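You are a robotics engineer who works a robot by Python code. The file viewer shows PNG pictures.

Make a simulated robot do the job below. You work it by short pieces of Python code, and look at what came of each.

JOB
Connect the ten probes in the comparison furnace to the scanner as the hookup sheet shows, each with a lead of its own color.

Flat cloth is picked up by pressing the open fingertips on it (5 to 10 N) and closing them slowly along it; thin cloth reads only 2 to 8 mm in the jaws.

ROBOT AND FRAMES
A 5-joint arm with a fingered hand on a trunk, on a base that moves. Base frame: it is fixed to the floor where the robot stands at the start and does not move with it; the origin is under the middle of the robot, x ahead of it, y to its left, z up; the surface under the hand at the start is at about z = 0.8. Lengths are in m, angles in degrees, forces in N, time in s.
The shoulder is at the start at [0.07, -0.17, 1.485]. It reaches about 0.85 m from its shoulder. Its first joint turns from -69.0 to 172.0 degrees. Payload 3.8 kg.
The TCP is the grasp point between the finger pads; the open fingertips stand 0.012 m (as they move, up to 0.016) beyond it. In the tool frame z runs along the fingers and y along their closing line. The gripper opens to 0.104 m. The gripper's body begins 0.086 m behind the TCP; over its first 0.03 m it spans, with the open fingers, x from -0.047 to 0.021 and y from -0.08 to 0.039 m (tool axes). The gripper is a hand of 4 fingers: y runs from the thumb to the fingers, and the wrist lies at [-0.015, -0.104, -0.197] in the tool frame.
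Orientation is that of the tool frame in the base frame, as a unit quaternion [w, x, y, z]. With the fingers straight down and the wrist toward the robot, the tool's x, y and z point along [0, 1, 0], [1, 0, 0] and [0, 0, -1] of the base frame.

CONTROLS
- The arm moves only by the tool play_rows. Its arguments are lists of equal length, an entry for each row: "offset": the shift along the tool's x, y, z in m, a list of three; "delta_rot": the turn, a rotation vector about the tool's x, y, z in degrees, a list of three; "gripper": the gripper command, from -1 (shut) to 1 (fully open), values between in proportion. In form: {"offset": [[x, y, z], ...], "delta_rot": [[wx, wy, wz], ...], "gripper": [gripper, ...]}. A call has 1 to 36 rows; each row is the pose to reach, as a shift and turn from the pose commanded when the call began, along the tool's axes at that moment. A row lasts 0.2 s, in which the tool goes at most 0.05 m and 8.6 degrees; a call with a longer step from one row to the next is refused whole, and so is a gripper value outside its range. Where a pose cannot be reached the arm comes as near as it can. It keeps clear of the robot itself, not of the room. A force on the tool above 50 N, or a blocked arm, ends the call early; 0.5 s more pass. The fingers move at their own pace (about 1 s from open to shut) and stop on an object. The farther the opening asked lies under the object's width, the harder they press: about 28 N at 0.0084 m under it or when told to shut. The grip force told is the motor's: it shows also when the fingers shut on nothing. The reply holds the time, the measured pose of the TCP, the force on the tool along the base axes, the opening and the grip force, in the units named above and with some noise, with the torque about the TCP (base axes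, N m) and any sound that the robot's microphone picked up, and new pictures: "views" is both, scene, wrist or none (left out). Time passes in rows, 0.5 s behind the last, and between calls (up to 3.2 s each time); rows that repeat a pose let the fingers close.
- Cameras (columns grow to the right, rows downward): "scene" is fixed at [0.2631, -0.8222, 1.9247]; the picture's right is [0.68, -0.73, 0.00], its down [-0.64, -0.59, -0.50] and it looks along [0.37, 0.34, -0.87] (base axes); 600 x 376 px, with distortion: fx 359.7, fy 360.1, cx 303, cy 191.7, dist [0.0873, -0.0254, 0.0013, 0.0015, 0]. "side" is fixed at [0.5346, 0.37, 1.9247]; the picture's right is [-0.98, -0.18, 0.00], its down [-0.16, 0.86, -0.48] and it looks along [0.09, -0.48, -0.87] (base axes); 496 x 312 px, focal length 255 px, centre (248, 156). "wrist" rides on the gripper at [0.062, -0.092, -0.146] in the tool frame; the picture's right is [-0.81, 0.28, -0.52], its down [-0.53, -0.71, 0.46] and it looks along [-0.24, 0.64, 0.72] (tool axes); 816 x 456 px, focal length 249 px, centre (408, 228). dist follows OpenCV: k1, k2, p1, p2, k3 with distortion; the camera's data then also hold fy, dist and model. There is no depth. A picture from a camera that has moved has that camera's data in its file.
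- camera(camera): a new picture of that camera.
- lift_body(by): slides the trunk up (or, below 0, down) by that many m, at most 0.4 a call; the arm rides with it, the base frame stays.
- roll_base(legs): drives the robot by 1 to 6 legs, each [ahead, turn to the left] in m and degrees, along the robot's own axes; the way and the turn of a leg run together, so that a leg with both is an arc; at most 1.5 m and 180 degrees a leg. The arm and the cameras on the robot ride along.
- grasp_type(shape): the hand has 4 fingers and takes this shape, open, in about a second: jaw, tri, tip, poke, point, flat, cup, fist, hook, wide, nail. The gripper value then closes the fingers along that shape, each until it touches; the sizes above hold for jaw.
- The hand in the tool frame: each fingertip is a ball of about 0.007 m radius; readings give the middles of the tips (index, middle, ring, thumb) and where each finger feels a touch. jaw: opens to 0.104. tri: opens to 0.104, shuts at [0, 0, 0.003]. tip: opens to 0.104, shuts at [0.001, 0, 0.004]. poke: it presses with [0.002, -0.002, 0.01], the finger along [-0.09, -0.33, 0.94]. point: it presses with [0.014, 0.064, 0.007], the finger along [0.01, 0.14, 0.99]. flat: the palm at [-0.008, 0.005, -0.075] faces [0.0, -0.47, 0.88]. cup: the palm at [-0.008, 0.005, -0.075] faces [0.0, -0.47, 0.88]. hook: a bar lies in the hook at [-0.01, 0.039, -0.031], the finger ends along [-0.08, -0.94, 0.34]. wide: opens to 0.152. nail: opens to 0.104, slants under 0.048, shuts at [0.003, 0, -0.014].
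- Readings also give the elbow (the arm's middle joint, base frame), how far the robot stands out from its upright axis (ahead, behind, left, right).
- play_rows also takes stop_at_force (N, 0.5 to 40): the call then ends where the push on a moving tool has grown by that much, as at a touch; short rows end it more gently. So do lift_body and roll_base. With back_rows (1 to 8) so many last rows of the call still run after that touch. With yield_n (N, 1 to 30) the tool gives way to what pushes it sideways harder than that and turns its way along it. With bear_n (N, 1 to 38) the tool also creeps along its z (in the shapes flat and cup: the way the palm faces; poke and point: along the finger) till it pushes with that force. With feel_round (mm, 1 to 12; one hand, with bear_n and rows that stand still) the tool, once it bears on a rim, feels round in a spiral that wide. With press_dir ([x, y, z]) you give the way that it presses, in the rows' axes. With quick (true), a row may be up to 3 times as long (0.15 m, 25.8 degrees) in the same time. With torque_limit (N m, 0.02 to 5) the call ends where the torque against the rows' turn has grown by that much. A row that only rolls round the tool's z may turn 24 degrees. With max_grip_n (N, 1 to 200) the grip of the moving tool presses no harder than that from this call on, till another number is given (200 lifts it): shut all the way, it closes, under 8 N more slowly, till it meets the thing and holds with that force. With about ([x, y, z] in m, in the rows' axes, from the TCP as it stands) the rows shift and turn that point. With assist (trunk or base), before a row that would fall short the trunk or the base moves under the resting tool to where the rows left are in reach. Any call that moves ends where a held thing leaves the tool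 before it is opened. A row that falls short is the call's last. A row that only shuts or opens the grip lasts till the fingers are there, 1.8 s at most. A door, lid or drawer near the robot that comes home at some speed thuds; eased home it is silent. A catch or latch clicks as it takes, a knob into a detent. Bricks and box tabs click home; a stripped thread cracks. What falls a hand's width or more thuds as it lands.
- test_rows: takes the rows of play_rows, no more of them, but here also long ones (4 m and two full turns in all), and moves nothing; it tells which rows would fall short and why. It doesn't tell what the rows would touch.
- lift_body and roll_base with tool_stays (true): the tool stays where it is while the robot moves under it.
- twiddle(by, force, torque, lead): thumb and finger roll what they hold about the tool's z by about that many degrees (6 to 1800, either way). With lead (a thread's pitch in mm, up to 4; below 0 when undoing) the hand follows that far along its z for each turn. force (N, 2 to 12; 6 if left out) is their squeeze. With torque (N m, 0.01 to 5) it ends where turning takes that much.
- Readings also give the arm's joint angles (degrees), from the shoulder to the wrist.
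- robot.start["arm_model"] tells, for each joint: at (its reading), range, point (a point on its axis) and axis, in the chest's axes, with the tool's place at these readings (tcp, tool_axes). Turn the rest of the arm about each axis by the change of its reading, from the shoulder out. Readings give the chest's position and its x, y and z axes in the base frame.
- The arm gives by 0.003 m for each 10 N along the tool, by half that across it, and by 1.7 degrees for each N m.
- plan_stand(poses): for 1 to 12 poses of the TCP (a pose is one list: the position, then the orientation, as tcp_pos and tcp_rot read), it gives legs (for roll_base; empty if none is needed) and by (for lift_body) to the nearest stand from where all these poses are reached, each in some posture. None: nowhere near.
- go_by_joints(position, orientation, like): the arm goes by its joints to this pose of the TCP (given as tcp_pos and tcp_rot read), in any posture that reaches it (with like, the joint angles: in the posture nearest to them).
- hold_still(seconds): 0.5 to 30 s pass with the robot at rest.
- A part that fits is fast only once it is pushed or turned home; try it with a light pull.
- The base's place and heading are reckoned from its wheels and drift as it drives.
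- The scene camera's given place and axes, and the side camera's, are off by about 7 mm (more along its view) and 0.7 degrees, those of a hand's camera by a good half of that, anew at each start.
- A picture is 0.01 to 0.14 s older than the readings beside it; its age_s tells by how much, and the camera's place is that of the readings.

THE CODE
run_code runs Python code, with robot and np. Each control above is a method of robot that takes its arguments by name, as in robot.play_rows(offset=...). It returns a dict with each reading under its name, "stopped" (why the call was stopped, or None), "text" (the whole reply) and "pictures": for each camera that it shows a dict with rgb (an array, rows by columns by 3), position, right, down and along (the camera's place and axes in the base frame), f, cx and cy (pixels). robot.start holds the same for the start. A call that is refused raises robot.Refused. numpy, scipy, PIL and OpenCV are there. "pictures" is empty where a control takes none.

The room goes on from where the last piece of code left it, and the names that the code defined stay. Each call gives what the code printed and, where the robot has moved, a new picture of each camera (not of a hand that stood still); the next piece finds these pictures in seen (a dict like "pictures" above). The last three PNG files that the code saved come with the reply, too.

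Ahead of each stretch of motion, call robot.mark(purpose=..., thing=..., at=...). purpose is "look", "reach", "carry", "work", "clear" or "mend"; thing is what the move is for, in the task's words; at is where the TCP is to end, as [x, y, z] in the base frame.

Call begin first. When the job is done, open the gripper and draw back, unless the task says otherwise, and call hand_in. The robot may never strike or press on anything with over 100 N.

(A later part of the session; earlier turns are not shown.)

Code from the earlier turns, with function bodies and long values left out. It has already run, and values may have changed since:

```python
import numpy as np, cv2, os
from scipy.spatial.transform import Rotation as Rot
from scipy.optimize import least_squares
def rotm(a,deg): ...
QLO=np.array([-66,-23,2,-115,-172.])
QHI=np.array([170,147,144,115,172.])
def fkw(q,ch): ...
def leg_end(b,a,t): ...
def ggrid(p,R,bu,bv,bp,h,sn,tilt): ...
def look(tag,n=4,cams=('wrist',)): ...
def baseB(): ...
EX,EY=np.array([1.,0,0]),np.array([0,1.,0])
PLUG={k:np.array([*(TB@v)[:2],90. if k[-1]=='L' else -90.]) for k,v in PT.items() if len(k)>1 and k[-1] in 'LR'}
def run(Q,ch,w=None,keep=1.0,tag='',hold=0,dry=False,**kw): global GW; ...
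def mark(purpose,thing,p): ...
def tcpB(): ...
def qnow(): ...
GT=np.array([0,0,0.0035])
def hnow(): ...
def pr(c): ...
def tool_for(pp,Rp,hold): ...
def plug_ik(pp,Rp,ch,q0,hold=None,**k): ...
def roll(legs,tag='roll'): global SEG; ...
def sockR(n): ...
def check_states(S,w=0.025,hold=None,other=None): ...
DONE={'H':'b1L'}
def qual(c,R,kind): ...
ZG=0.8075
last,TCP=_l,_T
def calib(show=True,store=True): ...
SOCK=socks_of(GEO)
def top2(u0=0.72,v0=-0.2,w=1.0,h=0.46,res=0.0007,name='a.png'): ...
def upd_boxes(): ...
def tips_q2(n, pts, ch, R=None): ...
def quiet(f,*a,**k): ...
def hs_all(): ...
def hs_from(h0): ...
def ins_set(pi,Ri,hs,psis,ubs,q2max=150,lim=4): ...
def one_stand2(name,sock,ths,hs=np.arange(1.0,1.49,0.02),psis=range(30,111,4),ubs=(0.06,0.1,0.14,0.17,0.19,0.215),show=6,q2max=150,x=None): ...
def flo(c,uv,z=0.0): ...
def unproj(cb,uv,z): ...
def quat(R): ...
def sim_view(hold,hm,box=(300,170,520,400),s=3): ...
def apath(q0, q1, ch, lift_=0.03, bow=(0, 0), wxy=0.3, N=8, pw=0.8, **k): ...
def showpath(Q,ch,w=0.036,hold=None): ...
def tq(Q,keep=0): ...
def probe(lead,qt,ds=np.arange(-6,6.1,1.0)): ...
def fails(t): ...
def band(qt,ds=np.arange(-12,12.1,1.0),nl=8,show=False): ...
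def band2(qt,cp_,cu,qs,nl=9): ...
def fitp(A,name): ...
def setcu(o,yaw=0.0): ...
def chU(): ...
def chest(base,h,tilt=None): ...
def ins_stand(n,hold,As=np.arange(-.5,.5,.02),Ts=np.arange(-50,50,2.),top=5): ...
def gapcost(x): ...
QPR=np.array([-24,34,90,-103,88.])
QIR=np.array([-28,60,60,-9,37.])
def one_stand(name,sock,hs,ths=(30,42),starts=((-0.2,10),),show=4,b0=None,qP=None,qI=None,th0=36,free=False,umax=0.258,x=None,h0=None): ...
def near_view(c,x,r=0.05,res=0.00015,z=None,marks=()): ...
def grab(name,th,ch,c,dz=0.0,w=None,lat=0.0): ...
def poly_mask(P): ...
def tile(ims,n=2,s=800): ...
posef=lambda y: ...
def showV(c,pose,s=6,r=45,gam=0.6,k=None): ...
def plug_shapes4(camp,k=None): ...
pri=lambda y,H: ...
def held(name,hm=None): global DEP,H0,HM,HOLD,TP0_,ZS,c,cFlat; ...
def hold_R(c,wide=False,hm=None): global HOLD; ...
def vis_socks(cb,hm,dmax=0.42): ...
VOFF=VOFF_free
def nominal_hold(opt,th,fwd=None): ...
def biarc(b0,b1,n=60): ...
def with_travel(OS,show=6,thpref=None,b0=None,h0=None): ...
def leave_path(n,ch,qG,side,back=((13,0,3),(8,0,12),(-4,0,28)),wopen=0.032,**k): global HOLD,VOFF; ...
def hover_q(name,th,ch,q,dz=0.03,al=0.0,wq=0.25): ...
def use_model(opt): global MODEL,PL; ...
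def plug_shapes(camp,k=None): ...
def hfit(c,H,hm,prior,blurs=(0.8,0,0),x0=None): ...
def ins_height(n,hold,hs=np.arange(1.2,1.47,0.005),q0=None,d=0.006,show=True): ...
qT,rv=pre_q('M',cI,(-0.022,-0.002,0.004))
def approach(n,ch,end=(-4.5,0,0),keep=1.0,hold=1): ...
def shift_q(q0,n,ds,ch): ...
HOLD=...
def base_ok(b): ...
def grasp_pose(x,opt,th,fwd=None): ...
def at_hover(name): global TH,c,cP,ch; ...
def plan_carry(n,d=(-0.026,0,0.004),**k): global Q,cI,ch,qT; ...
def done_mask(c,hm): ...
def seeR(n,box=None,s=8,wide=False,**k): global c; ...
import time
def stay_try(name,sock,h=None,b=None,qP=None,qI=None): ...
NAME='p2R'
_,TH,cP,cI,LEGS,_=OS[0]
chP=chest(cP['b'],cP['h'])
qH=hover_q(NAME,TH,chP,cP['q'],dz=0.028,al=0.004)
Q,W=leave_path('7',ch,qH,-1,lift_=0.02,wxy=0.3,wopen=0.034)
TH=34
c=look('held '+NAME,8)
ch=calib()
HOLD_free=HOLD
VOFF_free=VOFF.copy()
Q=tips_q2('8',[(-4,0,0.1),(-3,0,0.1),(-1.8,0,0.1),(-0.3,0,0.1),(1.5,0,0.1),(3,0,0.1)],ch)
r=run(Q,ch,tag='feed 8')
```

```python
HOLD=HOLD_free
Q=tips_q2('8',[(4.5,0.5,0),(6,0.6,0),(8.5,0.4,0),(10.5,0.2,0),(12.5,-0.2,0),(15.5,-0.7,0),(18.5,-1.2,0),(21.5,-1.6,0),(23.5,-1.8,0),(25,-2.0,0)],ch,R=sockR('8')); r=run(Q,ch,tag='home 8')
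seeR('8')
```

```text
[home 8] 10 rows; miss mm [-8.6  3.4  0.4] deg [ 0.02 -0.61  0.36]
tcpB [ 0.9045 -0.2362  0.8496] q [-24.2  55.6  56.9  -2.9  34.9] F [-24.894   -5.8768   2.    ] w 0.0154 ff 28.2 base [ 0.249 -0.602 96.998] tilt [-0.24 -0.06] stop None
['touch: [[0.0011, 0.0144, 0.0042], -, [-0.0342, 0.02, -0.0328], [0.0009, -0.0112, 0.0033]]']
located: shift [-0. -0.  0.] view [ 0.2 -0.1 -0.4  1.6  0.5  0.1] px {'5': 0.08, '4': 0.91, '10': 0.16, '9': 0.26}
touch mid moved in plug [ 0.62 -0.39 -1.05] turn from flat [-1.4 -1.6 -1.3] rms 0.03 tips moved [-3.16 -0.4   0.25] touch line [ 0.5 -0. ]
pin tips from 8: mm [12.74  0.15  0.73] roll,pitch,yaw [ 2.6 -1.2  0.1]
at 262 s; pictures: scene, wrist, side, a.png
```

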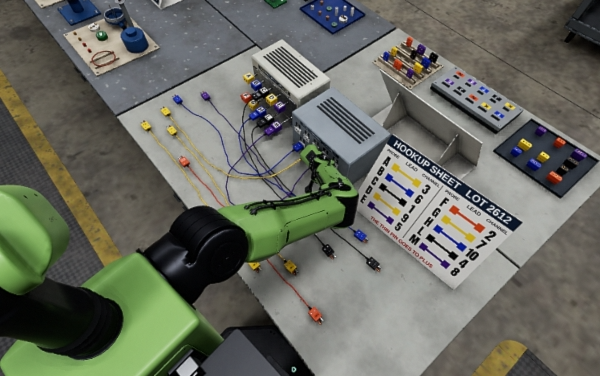

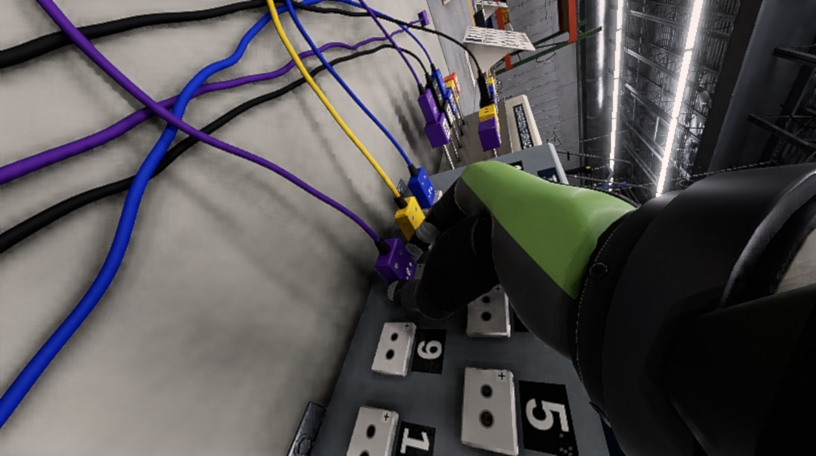

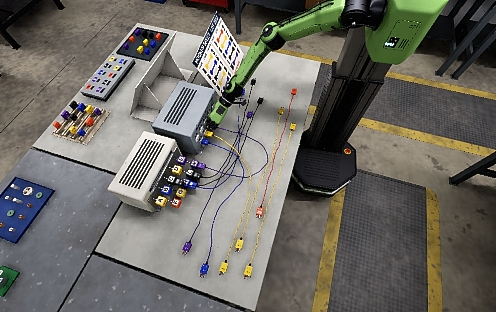

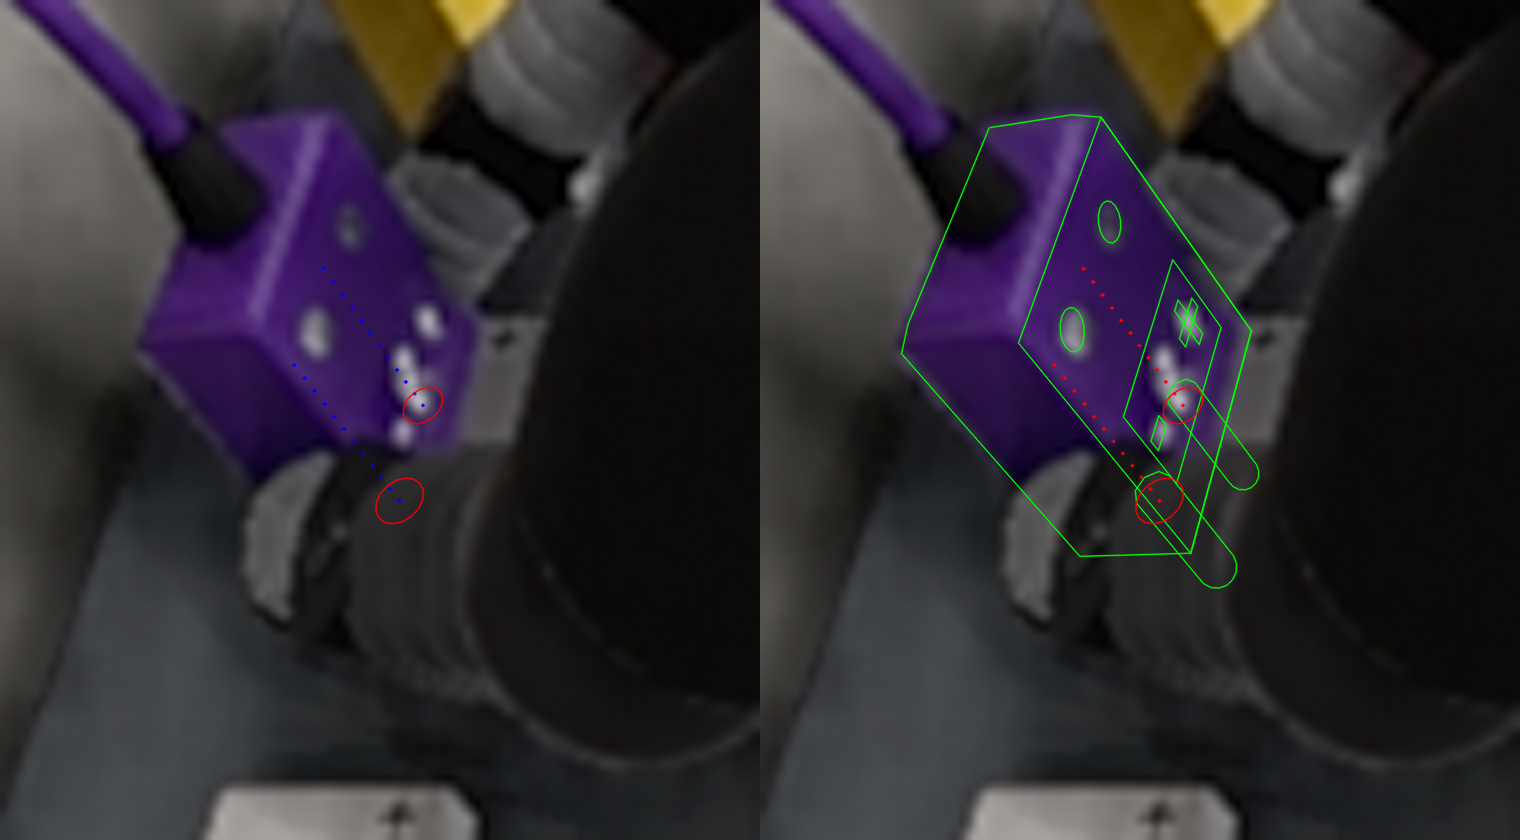

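```python
p_,R_=tcpB(); print('ring touch at',(p_+R_@[-0.0342,0.02,-0.0328]).round(4),'socket 3',SOCK['3'])
HOLD,VOFF=HOLD_free,VOFF_free
def lean_q(n,pts,ch):
    # pts: (du,dv,dz,lean back deg); the hand pivots about the pinch
    q=qnow(); Q=[]; Rs=sockR(n); g=HOLD[1].T@(GT-HOLD[0])
    for d in pts:
        R=Rs@Rot.from_rotvec([0,-np.radians(d[3]),0]).as_matrix(); front=SOCK[n]-VOFF+Rs@(np.array(d[:3])/1000)-Rs@[0.0145,0,0]; pin=front+Rs@g
        q,e,rv=plug_ik(pin-R@g,R,ch,q,wrot=(0.004,0.025,0.025)); Q.append(q); p,RR=fkw(q,ch)[2:]
        print(q.round(1),e.round(1),rv.round(1),'GT',(p+RR@GT).round(4),'knuckle',(p+RR@[-0.0342,0.02,-0.0328]).round(4))
    return Q
_=lean_q('8',[(25,-2,0,0)],ch)
Q=lean_q('8',[(23,-2.2,0,2),(23,-2.5,0,4),(24.5,-2.7,0,4),(25.5,-2.8,0,4)],ch); run(Q,ch,dry=True)
```

```text
ring touch at [ 0.9165 -0.2198  0.8969] socket 3 [ 0.9172 -0.2092  0.9038]
[-24.8  56.1  55.6  -0.8  36.7] [-0. -0.  0.] [ 4.4 -0.1 -0. ] GT [ 0.9154 -0.2389  0.8471] knuckle [ 0.9266 -0.2233  0.8973]
[-25.1  56.1  57.9  -4.8  34.9] [-0. -0.  0.] [ 2.4 -0.1 -0. ] GT [ 0.9134 -0.239   0.8472] knuckle [ 0.923  -0.2217  0.8972]
[-24.9  55.9  59.3  -8.   32.7] [-0. -0.  0.] [ 0.7 -0.  -0. ] GT [ 0.9134 -0.2392  0.8473] knuckle [ 0.9213 -0.2205  0.897 ]
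[-24.7  55.9  58.8  -7.5  32.6] [-0. -0.  0.] [ 0.8 -0.  -0. ] GT [ 0.9149 -0.2394  0.8473] knuckle [ 0.9228 -0.2208  0.8971]
[-24.6  55.9  58.5  -7.2  32.6] [-0. -0.  0.] [ 0.9 -0.  -0. ] GT [ 0.9159 -0.2395  0.8473] knuckle [ 0.9238 -0.2209  0.8971]
dry ok 4 (np.float64(0.0020520946491545044), np.float64(2.6091496847210602))
at 262 s; pictures: scene, wrist, side
```

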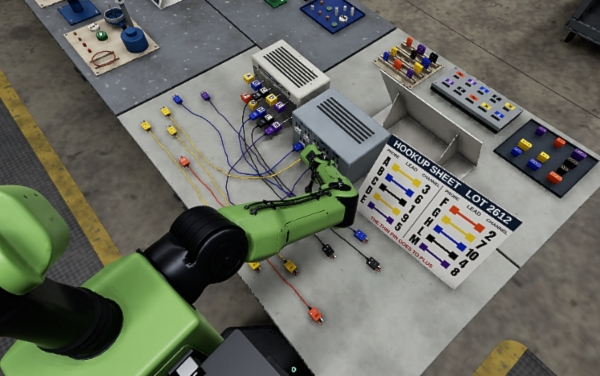

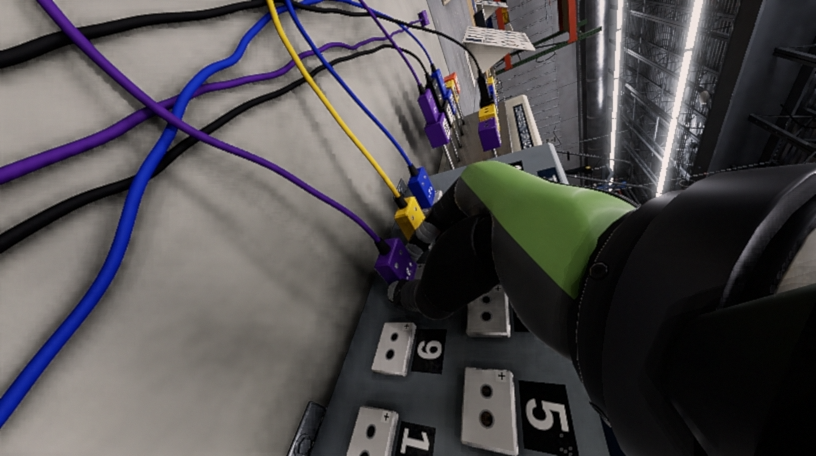

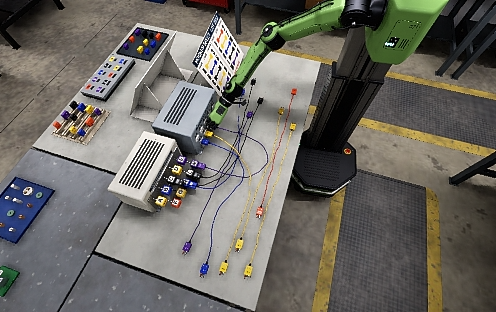

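```python
mark('work','purple lead plug into scanner channel 8',SOCK['8'])
Q=lean_q('8',[(22.5,-2.2,0,2.5),(22.5,-2.5,0,5),(23.7,-2.7,0,5),(24.5,-2.8,0,5)],ch); r=run(Q,ch,tag='home 8b')
seeR('8')
```

```text
[-25.1  56.1  58.4  -5.7  34.4] [-0. -0.  0.] [ 2. -0. -0.] GT [ 0.9129 -0.239   0.8472] knuckle [ 0.922  -0.2213  0.8971]
[-24.8  55.8  60.   -9.7  31.5] [ 0.  0. -0.] [-0.2  0.   0. ] GT [ 0.9129 -0.2392  0.8474] knuckle [ 0.9199 -0.2197  0.8969]
[-24.6  55.8  59.6  -9.3  31.5] [ 0.  0. -0.] [-0.1  0.   0. ] GT [ 0.9141 -0.2394  0.8473] knuckle [ 0.9211 -0.2199  0.8969]
[-24.5  55.8  59.4  -9.1  31.4] [ 0.  0. -0.] [-0.  0.  0.] GT [ 0.9149 -0.2395  0.8473] knuckle [ 0.9219 -0.2201  0.8969]
[home 8b] 4 rows; miss mm [-5.9  2.7  0.4] deg [ 0.38 -0.12  0.34]
tcpB [ 0.9069 -0.2368  0.8506] q [-23.7  55.4  59.4  -9.2  30.7] F [-18.5223  -3.8902   1.    ] w 0.0155 ff 27.6 base [ 0.249 -0.602 96.933] tilt [-0.17 -0.05] stop None
['touch: [[0.0005, 0.0148, 0.0046], -, [-0.0345, 0.017, -0.032], [0.0016, -0.0113, 0.0026]]', 'heard: snap']
located: shift [ 0.3  0.1 -0. ] view [ 0.2  0.3 -0.9  3.4  1.5 -0.1] px {'5': 0.14, '4': 0.23, '10': 0.2, '9': 0.26}
touch mid moved in plug [ 0.7  -0.29 -0.63] turn from flat [-0.4  2.1 -2.5] rms 0.029 tips moved [-3.56 -0.82 -1.59] touch line [ 3.1 -1.4]
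pin tips from 8: mm [15.03 -0.5   0.78] roll,pitch,yaw [ 0.2 -1.3 -1.1]
at 263 s; pictures: scene, wrist, side, a.png
```

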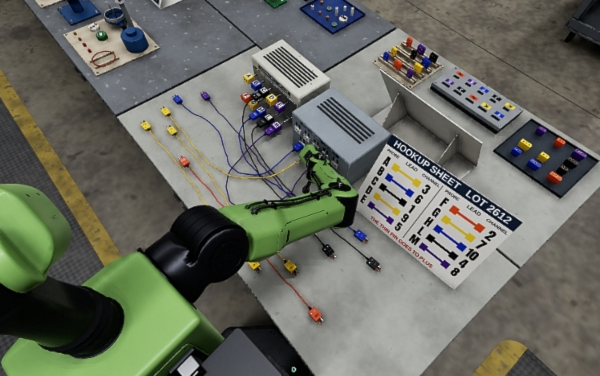

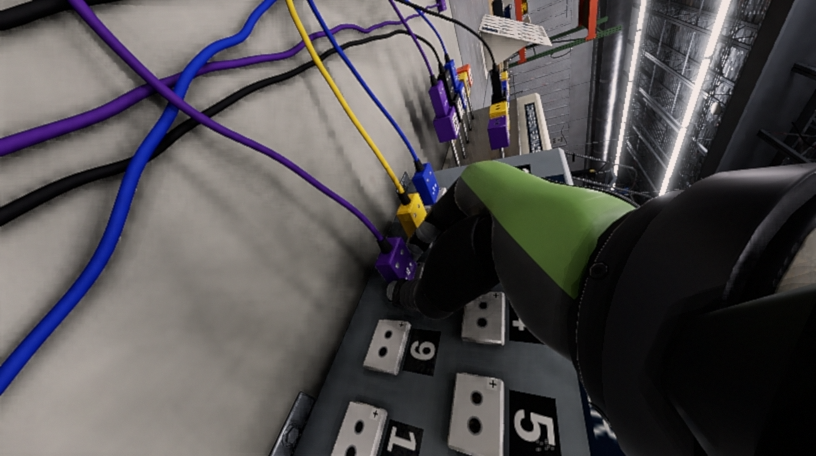

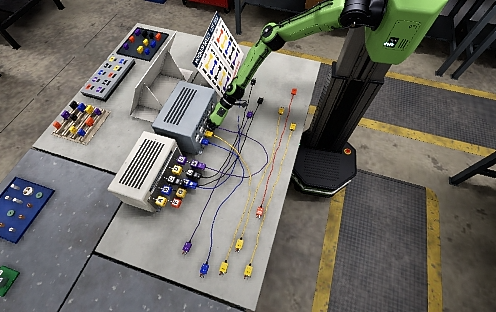

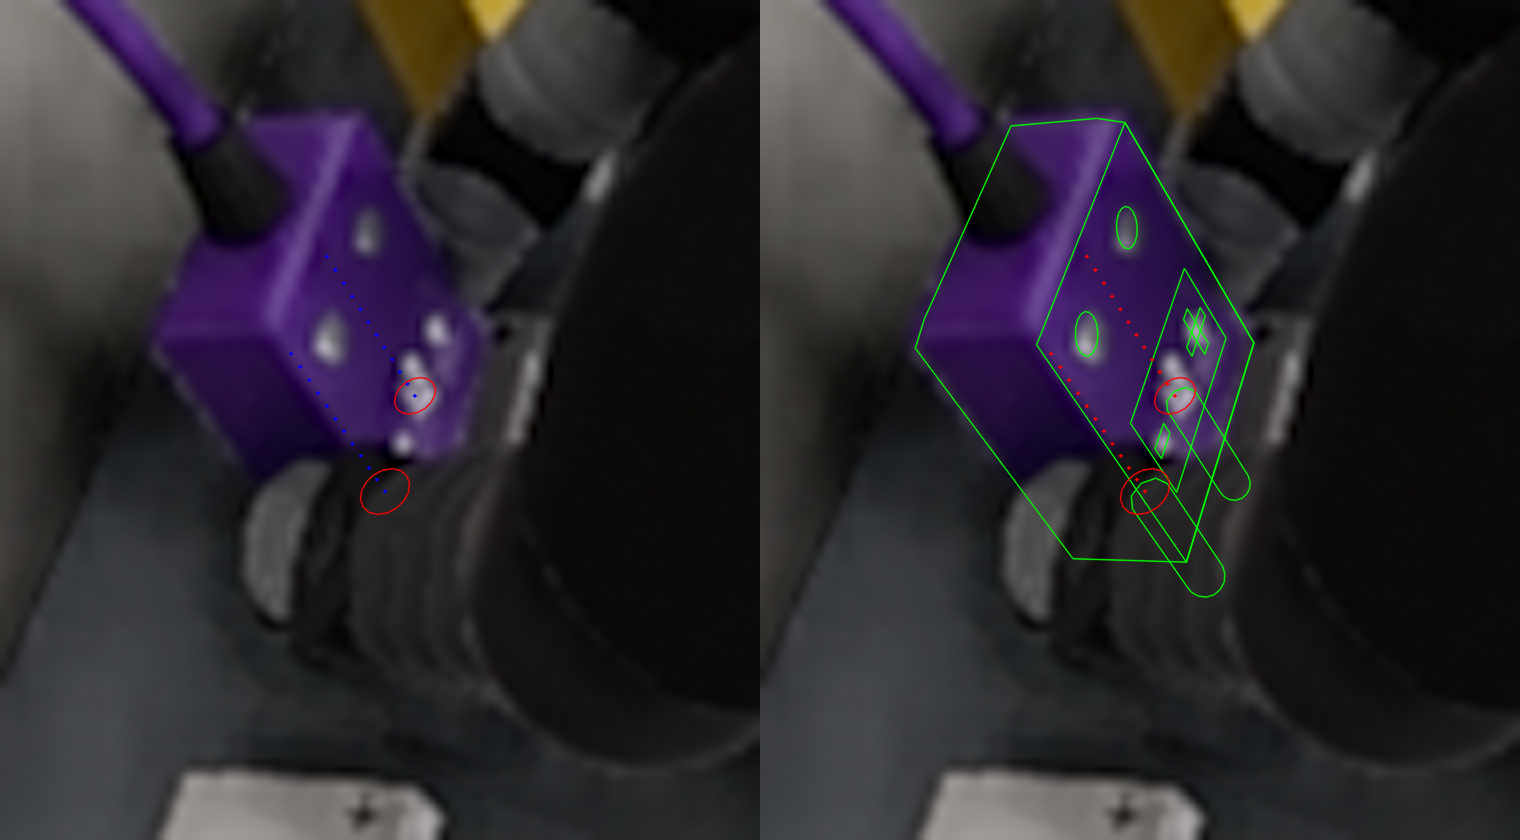

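```python
DONE['8']='p2R'; upd_boxes()
def lean_hold(H,deg):
    g=H[1].T@(GT-H[0]); R=H[1]@Rot.from_rotvec([0,np.radians(deg),0]).as_matrix(); return (GT-R@g,R)
HOLD_free=lean_hold(HOLD_free,5); print('check',Rot.from_matrix(HOLD_free[1].T@HOLD[1]).as_rotvec(degrees=True).round(1))
top2(v0=-0.3,w=1.0,res=0.0006)
TILT=rotm(EX,0.03)
OS=one_stand('y2R','9',(1.33,1.36,1.39),ths=(38,46),th0=40,free=True,starts=((-0.6,98),),show=4)
OS2=one_stand('y2R','9',(1.36,1.39),ths=(38,46),th0=40,starts=((0.0,0),),show=4)
```

```text
check [-0.1 -1.2 -1.4]
one stand: total 10.2 tilt 38.9 res 0.0 legs [[0.0, -45.0], [-0.086, 3.25], [0.0, 48.62]]
a 0.000 t 0.0 h 1.390 b [  0.198  -0.671 103.762] q [ -24.   31.   91. -109.   90.] k [-0.8  0.2 -0.7] ax [-0.2 -0.8  0.5] s 0.17 gap 1 qc 2.2 tot 2.2
a 0.000 t 0.0 h 1.390 b [  0.198  -0.671 103.762] q [-21.  56.  40.   4.  31.] k [ 1.2  1.1 -0.7] ax [-0.7  0.7  0.1] s 0.11 gap 1 qc 3.5 tot 3.5
one stand: total 15.7 tilt 38.0 res 0.0 legs [[0.0, 55.0], [0.12, -2.748], [0.0, -60.63]]
a 0.000 t 0.0 h 1.330 b [ 0.145 -0.543 88.515] q [ -38.   39.  110. -109.   88.] k [ 1.  -0.3  0.9] ax [ 0.3  0.9 -0.4] s 0.19 gap 1 qc 2.4 tot 2.4
a 0.000 t 0.0 h 1.330 b [ 0.145 -0.543 88.515] q [-33.  66.  57.   5.  37.] k [ 1.7  1.5 -1.4] ax [-0.8  0.6  0. ] s 0.16 gap 2 qc 6.9 tot 6.9
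one stand: total 17.0 tilt 38.2 res 0.0 legs [[0.0, 60.0], [0.085, 47.933], [0.0, -108.679]]
a 0.000 t 0.0 h 1.360 b [ 0.166 -0.603 96.146] q [ -32.   35.  102. -109.   89.] k [ 0.9 -0.2  0.8] ax [ 0.2  0.9 -0.5] s 0.18 gap 1 qc 2.3 tot 2.3
a 0.000 t 0.0 h 1.360 b [ 0.166 -0.603 96.146] q [-29.  61.  49.   5.  35.] k [ 1.4  1.2 -1. ] ax [-0.8  0.7  0. ] s 0.14 gap 1 qc 4.5 tot 4.5
at 263 s; pictures: a.png
```

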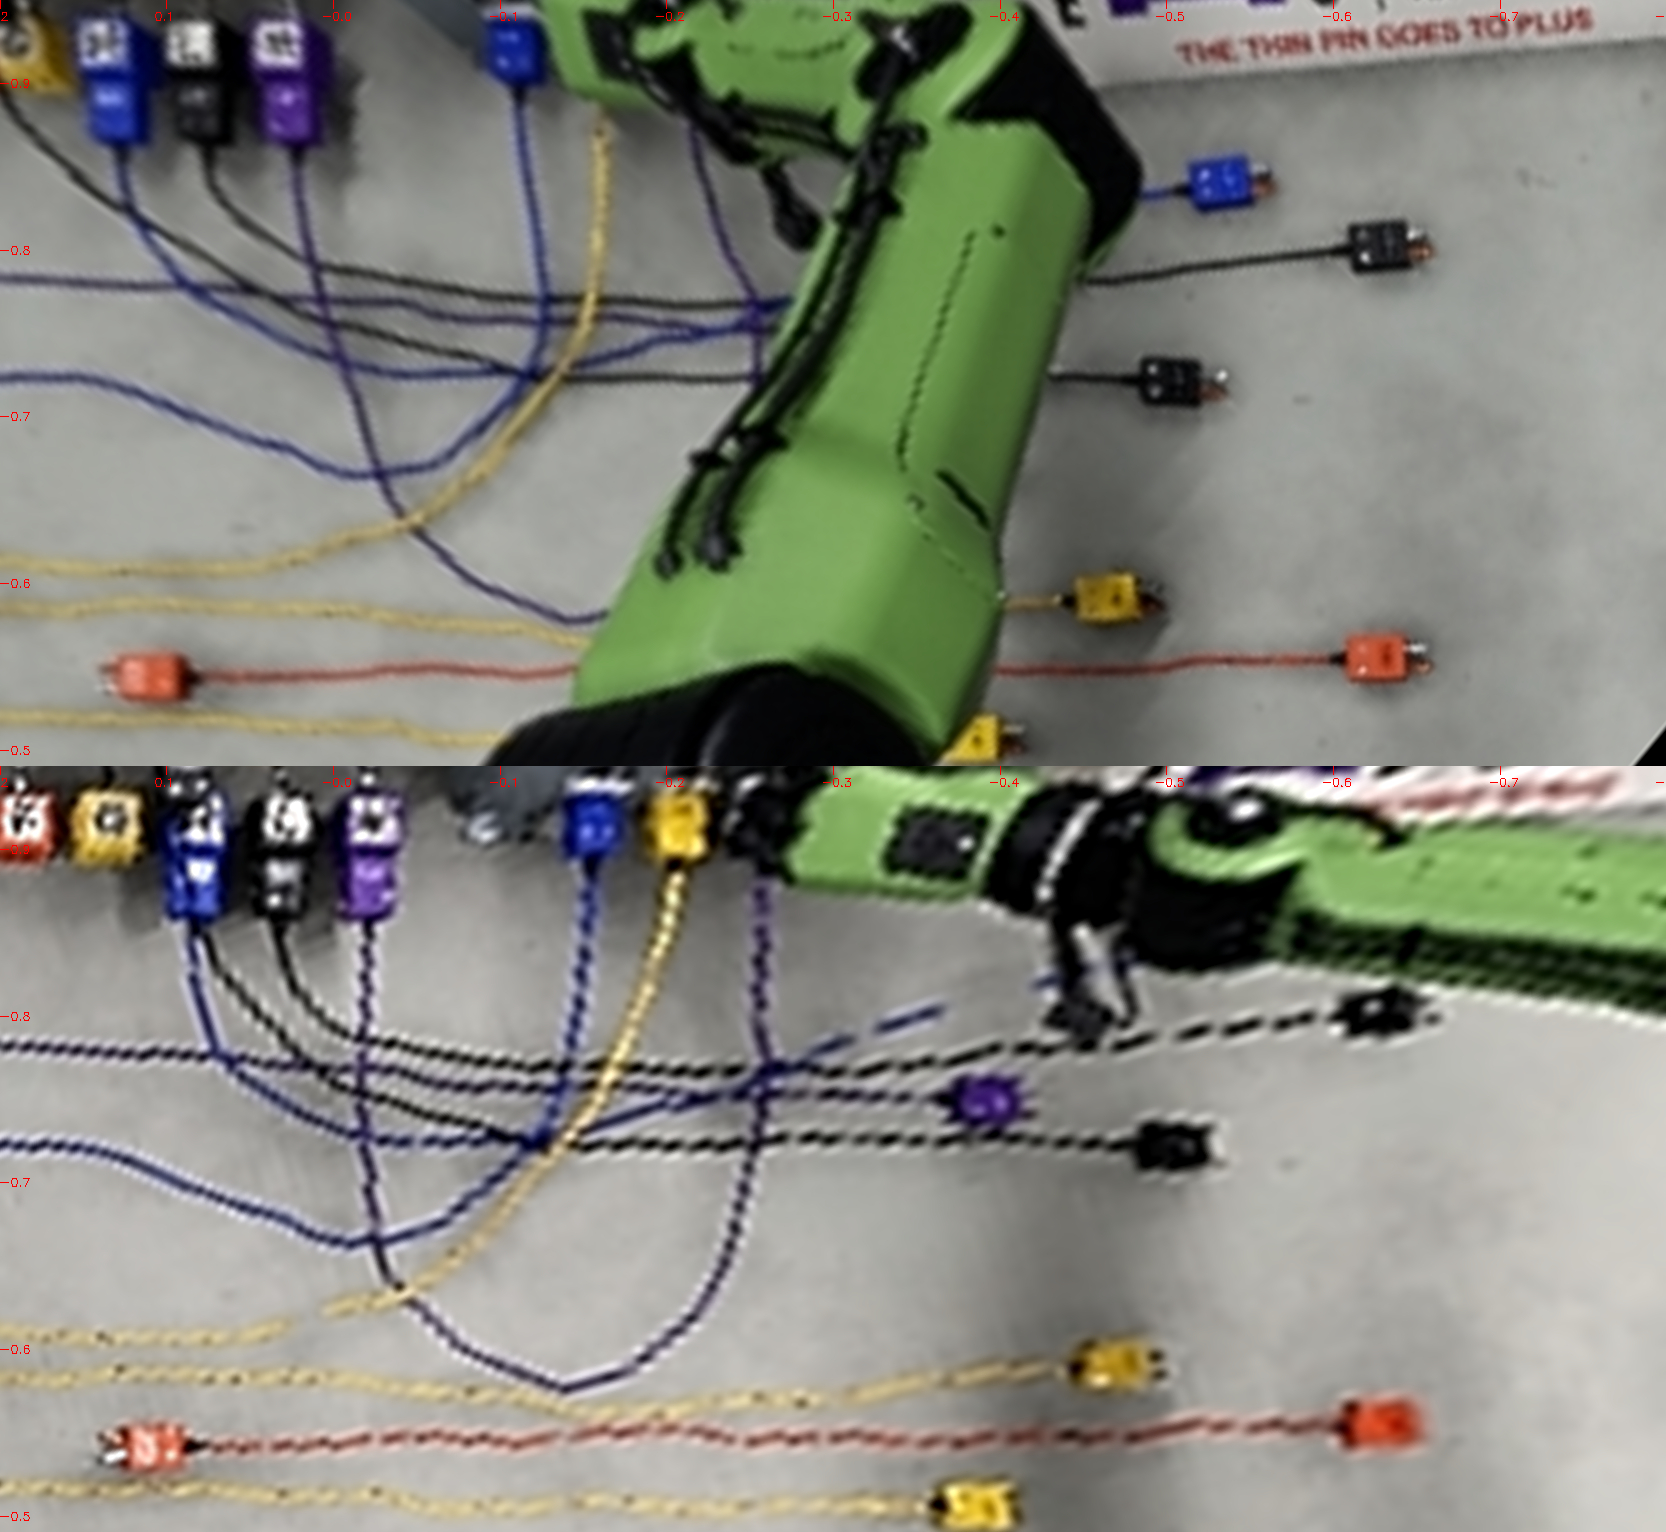

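```python
def gen_plan(name,sock,ths=(38,46),th0=40,pats=('1000','0110','1001','1100','1010','0010','0011','0101'),qPs=None,qIs=None,starts=((0,0),(-0.15,-20),(0.15,20),(0.15,-20),(-0.15,20)),b0=None,h0=None,show=5,umin=0.19,x=None,hlim=(1.15,1.485),thw=6):
    # pattern: base move before pick, trunk before pick, base move before insertion, trunk before insertion
    opt=name[-1]; b0=baseB() if b0 is None else np.array(b0); h0=hnow() if h0 is None else h0; xp=PLUG[name] if x is None else x; out=[]
    qPs=qPs or [QPR]; qIs=qIs or [QIR]; ms=np.array([0.01,1,0.01,0.01,1,0.01])
    for pat in pats:
      on=np.array([int(pat[i]) for i in(0,0,1,2,2,3)])
      def st(x):
          m=x[:6]*ms*on; bP=np.array(leg_end(b0,m[0],m[1])); hP=h0+m[2]; return m,bP,hP,np.array(leg_end(bP,m[3],m[4])),hP+m[5]
      def f(x):
          m,bP,hP,bI,hI=st(x); r=[]
          for (p,R),q,b,h in((grasp_pose(xp,opt,x[6]),x[7:12],bP,hP),(tool_for(SOCK[sock]-[0.006,0,0],sockR(sock),nominal_hold(opt,x[6])),x[12:17],bI,hI)):
              pp,RR=fkw(q,chest(b,h))[2:]; r+=[(pp-p)*1000,Rot.from_matrix(RR@R.T).as_rotvec(degrees=True),[max(b[0]-0.257,0)*300,max(umin-b[0],0)*100,max(h-hlim[1],0)*300,max(hlim[0]-h,0)*300],np.maximum(np.maximum(QLO+9-q,q-QHI+9),0)*0.1]
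          return np.concatenate(r+[x[:6]*[0.012,0.02,0.015,0.012,0.02,0.015],[(x[6]-th0)*0.05]])
      for qP in qPs:
       for qI in qIs:
        for a0,t0 in (starts if '1' in pat[0]+pat[2] else starts[:1]):
            x0=np.r_[a0*100*on[0],t0*on[0],0,a0*100*on[3]*(1-2*on[0]),t0*on[3]*(1-2*on[0]),0,np.clip(th0,ths[0]+.1,ths[1]-.1),np.clip(qP,QLO+7,QHI-7),np.clip(qI,QLO+7,QHI-7)]
            s=least_squares(f,x0,bounds=(np.r_[[-140,-170,-38]*2,ths[0],QLO+5,QLO+5],np.r_[[140,170,38]*2,ths[1],QHI-5,QHI-5]),x_scale=5,max_nfev=30); y=s.x; res=np.linalg.norm(np.r_[s.fun[:6],s.fun[15:21]])
            if res>2.0: continue
            m,bP,hP,bI,hI=st(y)
            if any(o[1]==pat and np.abs(o[5]-m).max()<0.5 and np.abs(o[5]-m)[[0,2,3,5]].max()<0.01 and np.abs(o[3]['q']-y[7:12]).max()<10 for o in out): continue
            cs_=[]
            for q,kind,R,b,h,a,t in((y[7:12],'pick',grasp_pose(xp,opt,y[6])[1],bP,hP,m[0],m[1]),(y[12:17],'ins',tool_for(SOCK[sock],sockR(sock),nominal_hold(opt,y[6]))[1],bI,hI,m[3],m[4])):
                c_=dict(a=a,t=t,h=h,b=b,q=q); qual(c_,R,kind); c_['tot']=c_['qc']+gapcost(c_)+(0 if base_ok(b) else 5); cs_.append(c_)
            out.append((cs_[0]['tot']+cs_[1]['tot']+0.8*pat.count('1')+np.abs(m)@[2,1/25,3,2,1/25,3]+res+((y[6]-th0)/thw)**2,pat,round(y[6],1),*cs_,m,res))
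    out.sort(key=lambda r:r[0])
    for t_,pat,th,c_,d,m,res in out[:show]: print(f'{pat}: total {t_:.1f} tilt {th} res {res:.1f} moves',m.round(3)); pr(c_); pr(d)
    return out
PLUG['y2R']=np.array([0.592,-0.469,-87.0])
t0=time.time(); GP=gen_plan('y2R','9',show=6); print(time.time()-t0)
```

```text
1010: total 10.0 tilt 38.0 res 0.0 moves [  0.028  13.717   0.     -0.07  -17.313   0.   ]
a 0.028 t 13.7 h 1.390 b [  0.243  -0.574 110.609] q [ -43.   25.  104. -106.  104.] k [1.  0.3 0.6] ax [-0.1  0.8 -0.6] s 0.18 gap 0 qc 0.8 tot 0.8
a -0.070 t -17.3 h 1.390 b [ 0.257 -0.643 93.295] q [-23.  53.  67. -14.  24.] k [ 0.6  0.8 -0.2] ax [-0.7  0.7  0.1] s 0.12 gap 1 qc 1.0 tot 6.0
21.39399743080139
at 263 s; pictures: none, as the robot has not moved
```

```python
def table(p,R,kind,hs,psis,ub,qmax=100):
    V=np.arange(-0.95,0.6,0.01)
    for h in hs:
        row=[]
        for ps in psis:
            best=None
            for sn in(1,-1):
                g,q,nn=ggrid(p,R,V*0+ub,V,V*0+ps,h,sn,TILT); ok=(q>QLO).all(-1)&(q<QHI).all(-1)
                for i in np.where(ok[:-1]&ok[1:]&(g[:-1]*g[1:]<0)&(np.abs(q[:-1]-q[1:]).max(-1)<30))[0]:
                    t=g[i]/(g[i]-g[i+1]); c_=dict(a=0,t=0,h=h,b=np.array([ub,V[i]+0.01*t,ps]),q=q[i]+t*(q[i+1]-q[i]))
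                    if c_['q'][0]<qmax and (qual(c_,R,kind)<(best['qc'] if best else 99)): best=c_
            row.append(f"{best['b'][1]:6.3f}({best['qc']:4.1f})" if best else '      -     ')
        print(f'{h:.2f}',' '.join(row))
def tables(name,sock,th,hs=np.arange(1.27,1.49,0.04),psis=range(70,126,5),ub=0.25):
    opt=name[-1]; print('psi ',' '.join(f'{p:^12d}' for p in psis)); table(*grasp_pose(PLUG[name],opt,th),'pick',hs,psis,ub); print(); table(*tool_for(SOCK[sock]-[0.006,0,0],sockR(sock),nominal_hold(opt,th)),'ins',hs,psis,ub)
tables('y2R','9',39)
```

```text
psi       70           75           80           85           90           95          100          105          110          115          120          125     
1.27       -            -            -            -            -            -            -            -            -            -            -            -     
1.31       -            -            -            -            -            -            -            -      -0.492( 5.5)       -            -            -     
1.35       -            -            -            -            -            -            -            -      -0.541( 3.0) -0.494( 2.0)       -            -     
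1.39       -            -            -            -            -            -            -            -            -      -0.531( 0.3) -0.922( 0.6) -0.464( 3.6)
1.43       -            -            -            -            -            -            -            -            -      -0.589( 0.3) -0.520( 0.2) -0.483( 0.2)
1.47       -            -            -            -            -            -            -            -            -            -      -0.561( 0.2) -0.507( 0.2)

1.27 -0.484( 2.8) -0.529( 2.2) -0.573( 1.9) -0.616( 1.8) -0.657( 1.8) -0.697( 2.0) -0.734( 2.4) -0.769( 2.8) -0.800( 3.1) -0.827( 3.2) -0.849( 3.2) -0.865( 3.6)
1.31 -0.460( 2.3) -0.508( 1.7) -0.553( 1.3) -0.597( 1.1) -0.638( 0.9) -0.677( 0.9) -0.713( 0.9) -0.746( 0.9) -0.777( 1.0) -0.803( 1.2) -0.825( 1.6) -0.842( 2.4)
1.35 -0.436( 2.4) -0.488( 1.7) -0.537( 1.3) -0.584( 1.1) -0.626( 1.0) -0.666( 0.9) -0.702( 0.8) -0.734( 0.8) -0.763( 0.9) -0.788( 1.1) -0.808( 1.8) -0.821( 4.7)
1.39 -0.408( 2.7) -0.467( 2.0) -0.522( 1.6) -0.573( 1.3) -0.618( 1.2) -0.659( 1.1) -0.695( 1.1) -0.726( 1.2) -0.753( 1.4) -0.774( 2.4) -0.786(11.3)       -     
1.43 -0.370( 3.4) -0.441( 2.4) -0.504( 1.9) -0.560( 1.7) -0.610( 1.6) -0.652( 1.6) -0.687( 1.8) -0.715( 2.6) -0.734( 7.4) -0.734(59.7)       -            -     
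1.47 -0.296( 5.8) -0.399( 3.5) -0.476( 2.7) -0.540( 2.5) -0.593( 2.7) -0.634( 3.7) -0.661(11.1) -0.661(37.8)       -            -            -            -
at 263 s; pictures: none, as the robot has not moved
```

```python
import inspect
def legclr(b):
    dl=lambda v0,v1:np.hypot(max(0.5-b[0],0),max(v0-b[1],b[1]-v1,0))
    return min(dl(-0.895,-0.835),dl(0.39,0.58))
def gen_plan(name,sock,ths=(38,46),th0=40,pats=('1000','0110','1001','1100','1010','0010','0011','0101'),qPs=None,qIs=None,starts=((0,0),(-0.15,-20),(0.15,20),(0.15,-20),(-0.15,20)),b0=None,h0=None,show=5,umin=0.19,x=None,hlim=(1.15,1.485),thw=6,wm=(0.012,0.02,0.015,0.012,0.02,0.015),x0s=None):
    # pattern: base move before pick, trunk before pick, base move before insertion, trunk before insertion
    opt=name[-1]; b0=baseB() if b0 is None else np.array(b0); h0=hnow() if h0 is None else h0; xp=PLUG[name] if x is None else x; out=[]
    qPs=qPs or [QPR]; qIs=qIs or [QIR]; ms=np.array([0.01,1,0.01,0.01,1,0.01])
    for pat in pats:
      on=np.array([int(pat[i]) for i in(0,0,1,2,2,3)])
      def st(x):
          m=x[:6]*ms*on; bP=np.array(leg_end(b0,m[0],m[1])); hP=h0+m[2]; return m,bP,hP,np.array(leg_end(bP,m[3],m[4])),hP+m[5]
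      def f(x):
          m,bP,hP,bI,hI=st(x); r=[]
          for (p,R),q,b,h in((grasp_pose(xp,opt,x[6]),x[7:12],bP,hP),(tool_for(SOCK[sock]-[0.006,0,0],sockR(sock),nominal_hold(opt,x[6])),x[12:17],bI,hI)):
              pp,RR=fkw(q,chest(b,h))[2:]; r+=[(pp-p)*1000,Rot.from_matrix(RR@R.T).as_rotvec(degrees=True),[max(b[0]-0.257,0)*300,max(umin-b[0],0)*100,max(h-hlim[1],0)*300,max(hlim[0]-h,0)*300,max(0.342-legclr(b),0)*300],np.maximum(np.maximum(QLO+9-q,q-QHI+9),0)*0.1]
          return np.concatenate(r+[x[:6]*wm,[(x[6]-th0)*0.05]])
      for qP in qPs:
       for qI in qIs:
        S=x0s if x0s is not None else [np.r_[a0*on[0],t0*on[0],0,a0*on[3]*(1-2*on[0]),t0*on[3]*(1-2*on[0]),0] for a0,t0 in (starts if '1' in pat[0]+pat[2] else starts[:1])]
        for m0 in S:
            x0=np.r_[np.array(m0)/ms*on,np.clip(th0,ths[0]+.1,ths[1]-.1),np.clip(qP,QLO+7,QHI-7),np.clip(qI,QLO+7,QHI-7)]
            s=least_squares(f,x0,bounds=(np.r_[[-140,-170,-38]*2,ths[0],QLO+5,QLO+5],np.r_[[140,170,38]*2,ths[1],QHI-5,QHI-5]),x_scale=5,max_nfev=45); y=s.x; res=np.linalg.norm(np.r_[s.fun[:6],s.fun[16:22]])
            if res>2.0: continue
            m,bP,hP,bI,hI=st(y)
            if any(o[1]==pat and np.abs(o[5]-m).max()<0.5 and np.abs(o[5]-m)[[0,2,3,5]].max()<0.01 and np.abs(o[3]['q']-y[7:12]).max()<10 for o in out): continue
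            cs_=[]
            for q,kind,R,b,h,a,t in((y[7:12],'pick',grasp_pose(xp,opt,y[6])[1],bP,hP,m[0],m[1]),(y[12:17],'ins',tool_for(SOCK[sock],sockR(sock),nominal_hold(opt,y[6]))[1],bI,hI,m[3],m[4])):
                c_=dict(a=a,t=t,h=h,b=b,q=q); qual(c_,R,kind); c_['tot']=c_['qc']+gapcost(c_)+(0 if base_ok(b) else 5); cs_.append(c_)
            out.append((cs_[0]['tot']+cs_[1]['tot']+0.8*pat.count('1')+np.abs(m)@[2,1/25,3,2,1/25,3]+res+((y[6]-th0)/thw)**2,pat,round(y[6],1),*cs_,m,res))
    out.sort(key=lambda r:r[0])
    for t_,pat,th,c_,d,m,res in out[:show]: print(f'{pat}: total {t_:.1f} tilt {th} res {res:.1f} moves',m.round(3)); pr(c_); pr(d)
    return out
GP=gen_plan('y2R','9',ths=(39,46),pats=('1010','0110'),qPs=[np.array([-43,25,104,-106,104.])],x0s=[(0.028,14,0,0,-25,0),(0,0,-0.05,0,-10,0)],wm=(0.012,0.02,0.015,0.1,0.02,0.015))
```

```text
1010: total 5.7 tilt 39.0 res 0.0 moves [  0.028  13.641   0.     -0.009 -23.987  -0.   ]
a 0.028 t 13.6 h 1.390 b [  0.243  -0.574 110.533] q [ -43.   25.  103. -107.  103.] k [1.  0.3 0.6] ax [-0.1  0.8 -0.6] s 0.18 gap 0 qc 1.1 tot 1.1
a -0.009 t -24.0 h 1.390 b [ 0.244 -0.583 86.546] q [-23.  52.  70. -12.  19.] k [ 0.7  0.9 -0.2] ax [-0.7  0.7  0.1] s 0.13 gap 1 qc 1.3 tot 1.3
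at 263 s; pictures: none, as the robot has not moved
```

```python
def go_next(prev,name,plan,side=-1,dz=0.028,al=0.004,wopen=0.034,dry=False,**k):
    global NAME,TH,cP,cI,chP,qH,Q,W
    _,pat,TH,cP,cI,m,_=plan; NAME=name; chP=chest(cP['b'],cP['h']); qH=hover_q(NAME,TH,chP,cP['q'],dz=dz,al=al); print('hover',qH.round(),TH,m.round(3))
    Q,W=leave_path(prev,ch,qH,side,**{**dict(lift_=0.02,wxy=0.3,wopen=wopen),**k}); showpath(Q[5:],ch,wopen); return run(Q,ch,w=W,keep=0.3,dry=True)
go_next('8','y2R',GP[0])
print(check_states([(qH,chest(leg_end(baseB(),cP['a']*s,cP['t']*s),hnow())) for s in np.linspace(0,1,5)],0.034))
```

```text
hover [ -46.   27.  110. -110.  104.] 39.0 [  0.028  13.641   0.     -0.009 -23.987  -0.   ]
[[0.87, -0.25, 0.88], [0.86, -0.28, 0.88], [0.83, -0.32, 0.88], [0.79, -0.37, 0.88], [0.75, -0.43, 0.87], [0.71, -0.48, 0.87], [0.66, -0.53, 0.86], [0.63, -0.57, 0.84], [0.61, -0.59, 0.84]]
[[-36.0, 63.0, 79.0, -27.0, 44.0], [-40.0, 60.0, 96.0, -63.0, 57.0], [-42.0, 49.0, 107.0, -91.0, 73.0], [-45.0, 35.0, 111.0, -107.0, 92.0], [-46.0, 27.0, 110.0, -110.0, 104.0]]
18 rows gear 0.017 plug 8 bench 0.028 arm 0.18 max gap 0.001
dry ok 23 (np.float64(0.03479839552064451), np.float64(6.911110522117619))
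gear 0.242 sheet bench 0.028 arm 0.21
at 263 s; pictures: scene, wrist, side
```

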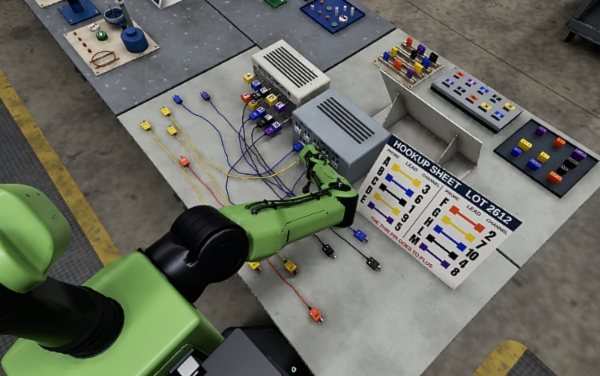

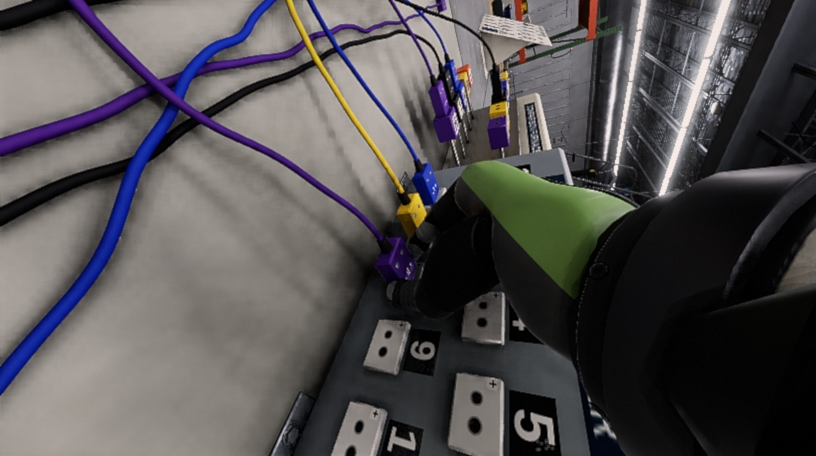

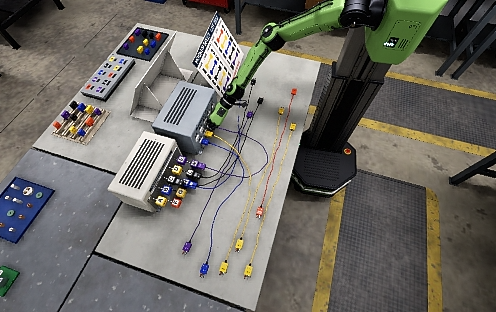

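```python
mark('clear','purple lead plug in channel 8',fkw(qH,ch)[2])
r=run(Q,ch,w=W,keep=0.3,tag='leave 8')
if r is not None and not r['stopped']:
    mark('reach','yellow lead plug for channel 9',fkw(qH,chP)[2])
    roll([(cP['a'],cP['t'])]); at_hover(NAME)
```

```text
[leave 8] 23 rows; miss mm [ 0.2 -1.4 -2.4] deg [-0.03  0.12 -0.03]
tcpB [ 0.6117 -0.5899  0.836 ] q [ -46.7   26.7  110.4 -110.1  103.9] F [-0.5553  0.3189  0.3   ] w 0.0345 ff 0.0 base [ 0.249 -0.602 96.992] tilt [0.02 0.  ] stop None
tcpB [ 0.5988 -0.4742  0.841 ] q [ -47.4   27.   112.3 -111.5  104.5] F [-0.0611  0.3953  0.2   ] w 0.0345 ff 0.1 base [  0.238  -0.577 110.992] tilt [0.57 0.17] stop None
too few sockets []
y2R [  0.5935  -0.466  -86.9907] sd [0.05 0.07 0.13] rms 0.031 seen 0.95 moved [1.5 3.  0. ]
calib dp [4.5 1.8 3. ] dr [-0.1  0.1 -0.2] err 8.3 bias [-0.7  0.6  1.8 -1.1  0.3]
GT from plug [  5.5 -10.3  30.8]
theta 36.0 [ -44.   25.  106. -106.  107.] [-0.2 -0.1 -1.1]
theta 39.0 [ -43.   25.  104. -108.  104.] [-0.2 -0.  -0.9]
theta 42.0 [ -41.   24.  102. -110.  102.] [-0.1 -0.  -0.7]
at 271 s; pictures: scene, wrist, side, a.png
```

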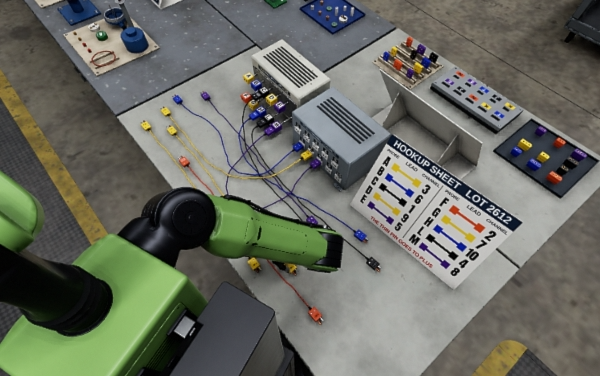

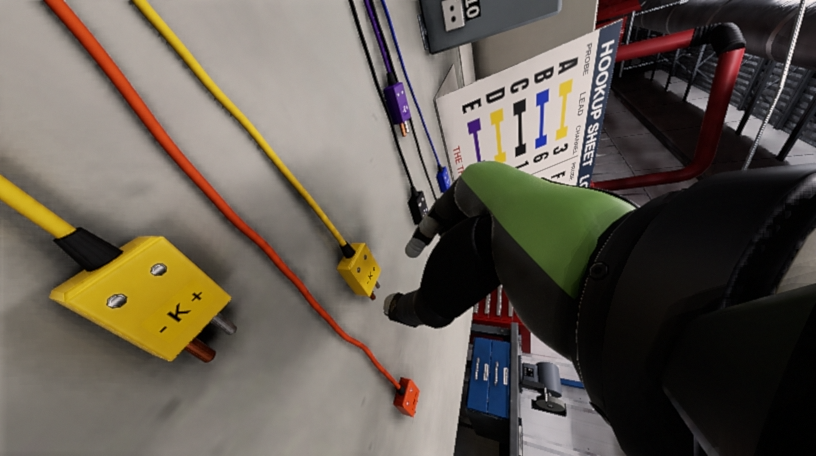

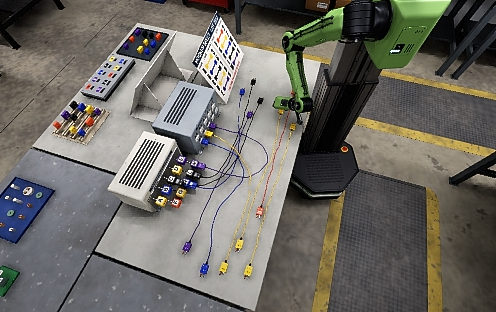

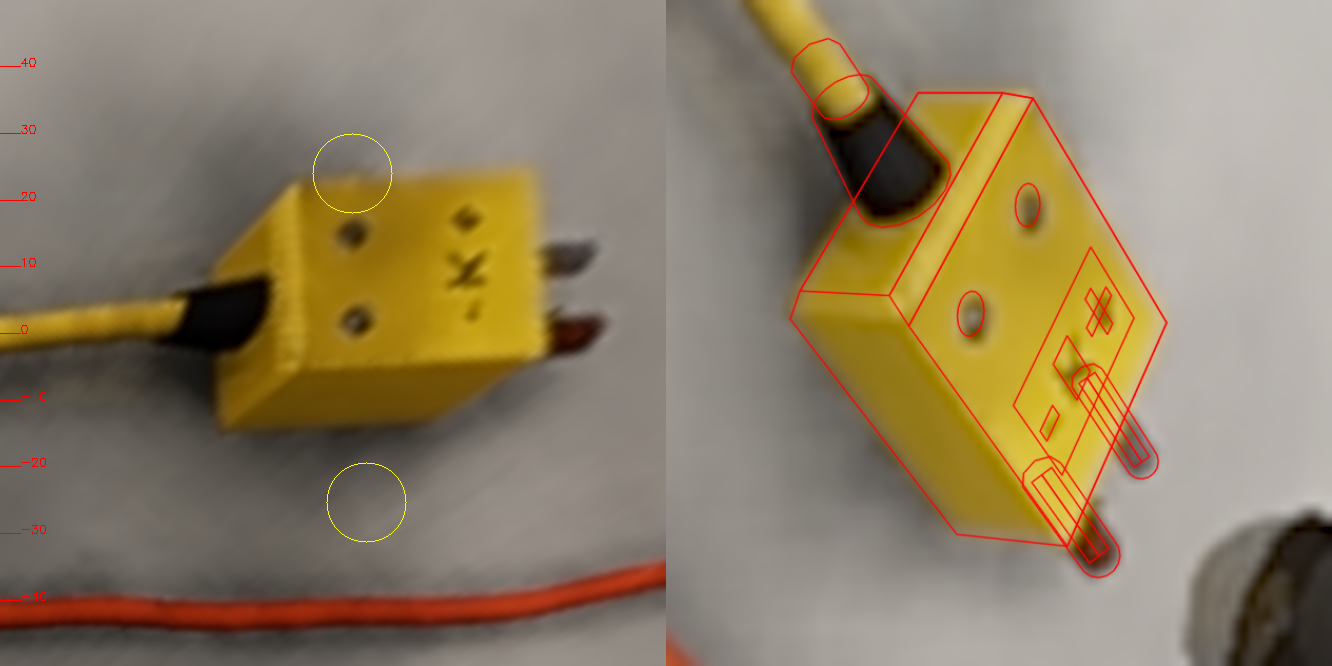

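```python
mark('reach','yellow lead plug for channel 9',[*PLUG[NAME][:2],ZG])
r=grab(NAME,TH,ch,c,dz=0.0,w=0.032)
c=look('held '+NAME,8); held(NAME); print(np.array(last['fingertips'])[[0,3]])
```

```text
end [ -42.   25.  104. -108.  104.] [-0.  0.  0.] [-0.3 -0.5 -0.6]
[pinch y2R] 7 rows; miss mm [-0.8  1.2 -0.2] deg [-0.25 -0.09 -0.22]
tcpB [ 0.5928 -0.4666  0.81  ] q [ -42.1   24.5  104.2 -109.4  103.6] F [3.1848 0.9985 8.6   ] w 0.0178 ff 4.7 base [  0.238  -0.577 110.992] tilt [0.57 0.21] stop None
['touch: [[0.0017, 0.0238, 0.0136], -, -, [0.001, -0.0124, 0.0064]]']
too few sockets []
y2R [  0.5943  -0.4648 -86.344 ] sd [0.11 0.1  0.3 ] rms 0.033 seen 0.75 moved [0.8 1.2 0.6]
pinch in plug axes [-13.5  -1.7   1.8] skew 1.5 touches in plug [[-7.8, 21.9, -7.2], [-12.8, -14.1, -1.1]]
[[-0.0012  0.0206  0.0044]
 [ 0.0003 -0.0186  0.0027]]
at 273 s; pictures: scene, wrist, side, a.png
```

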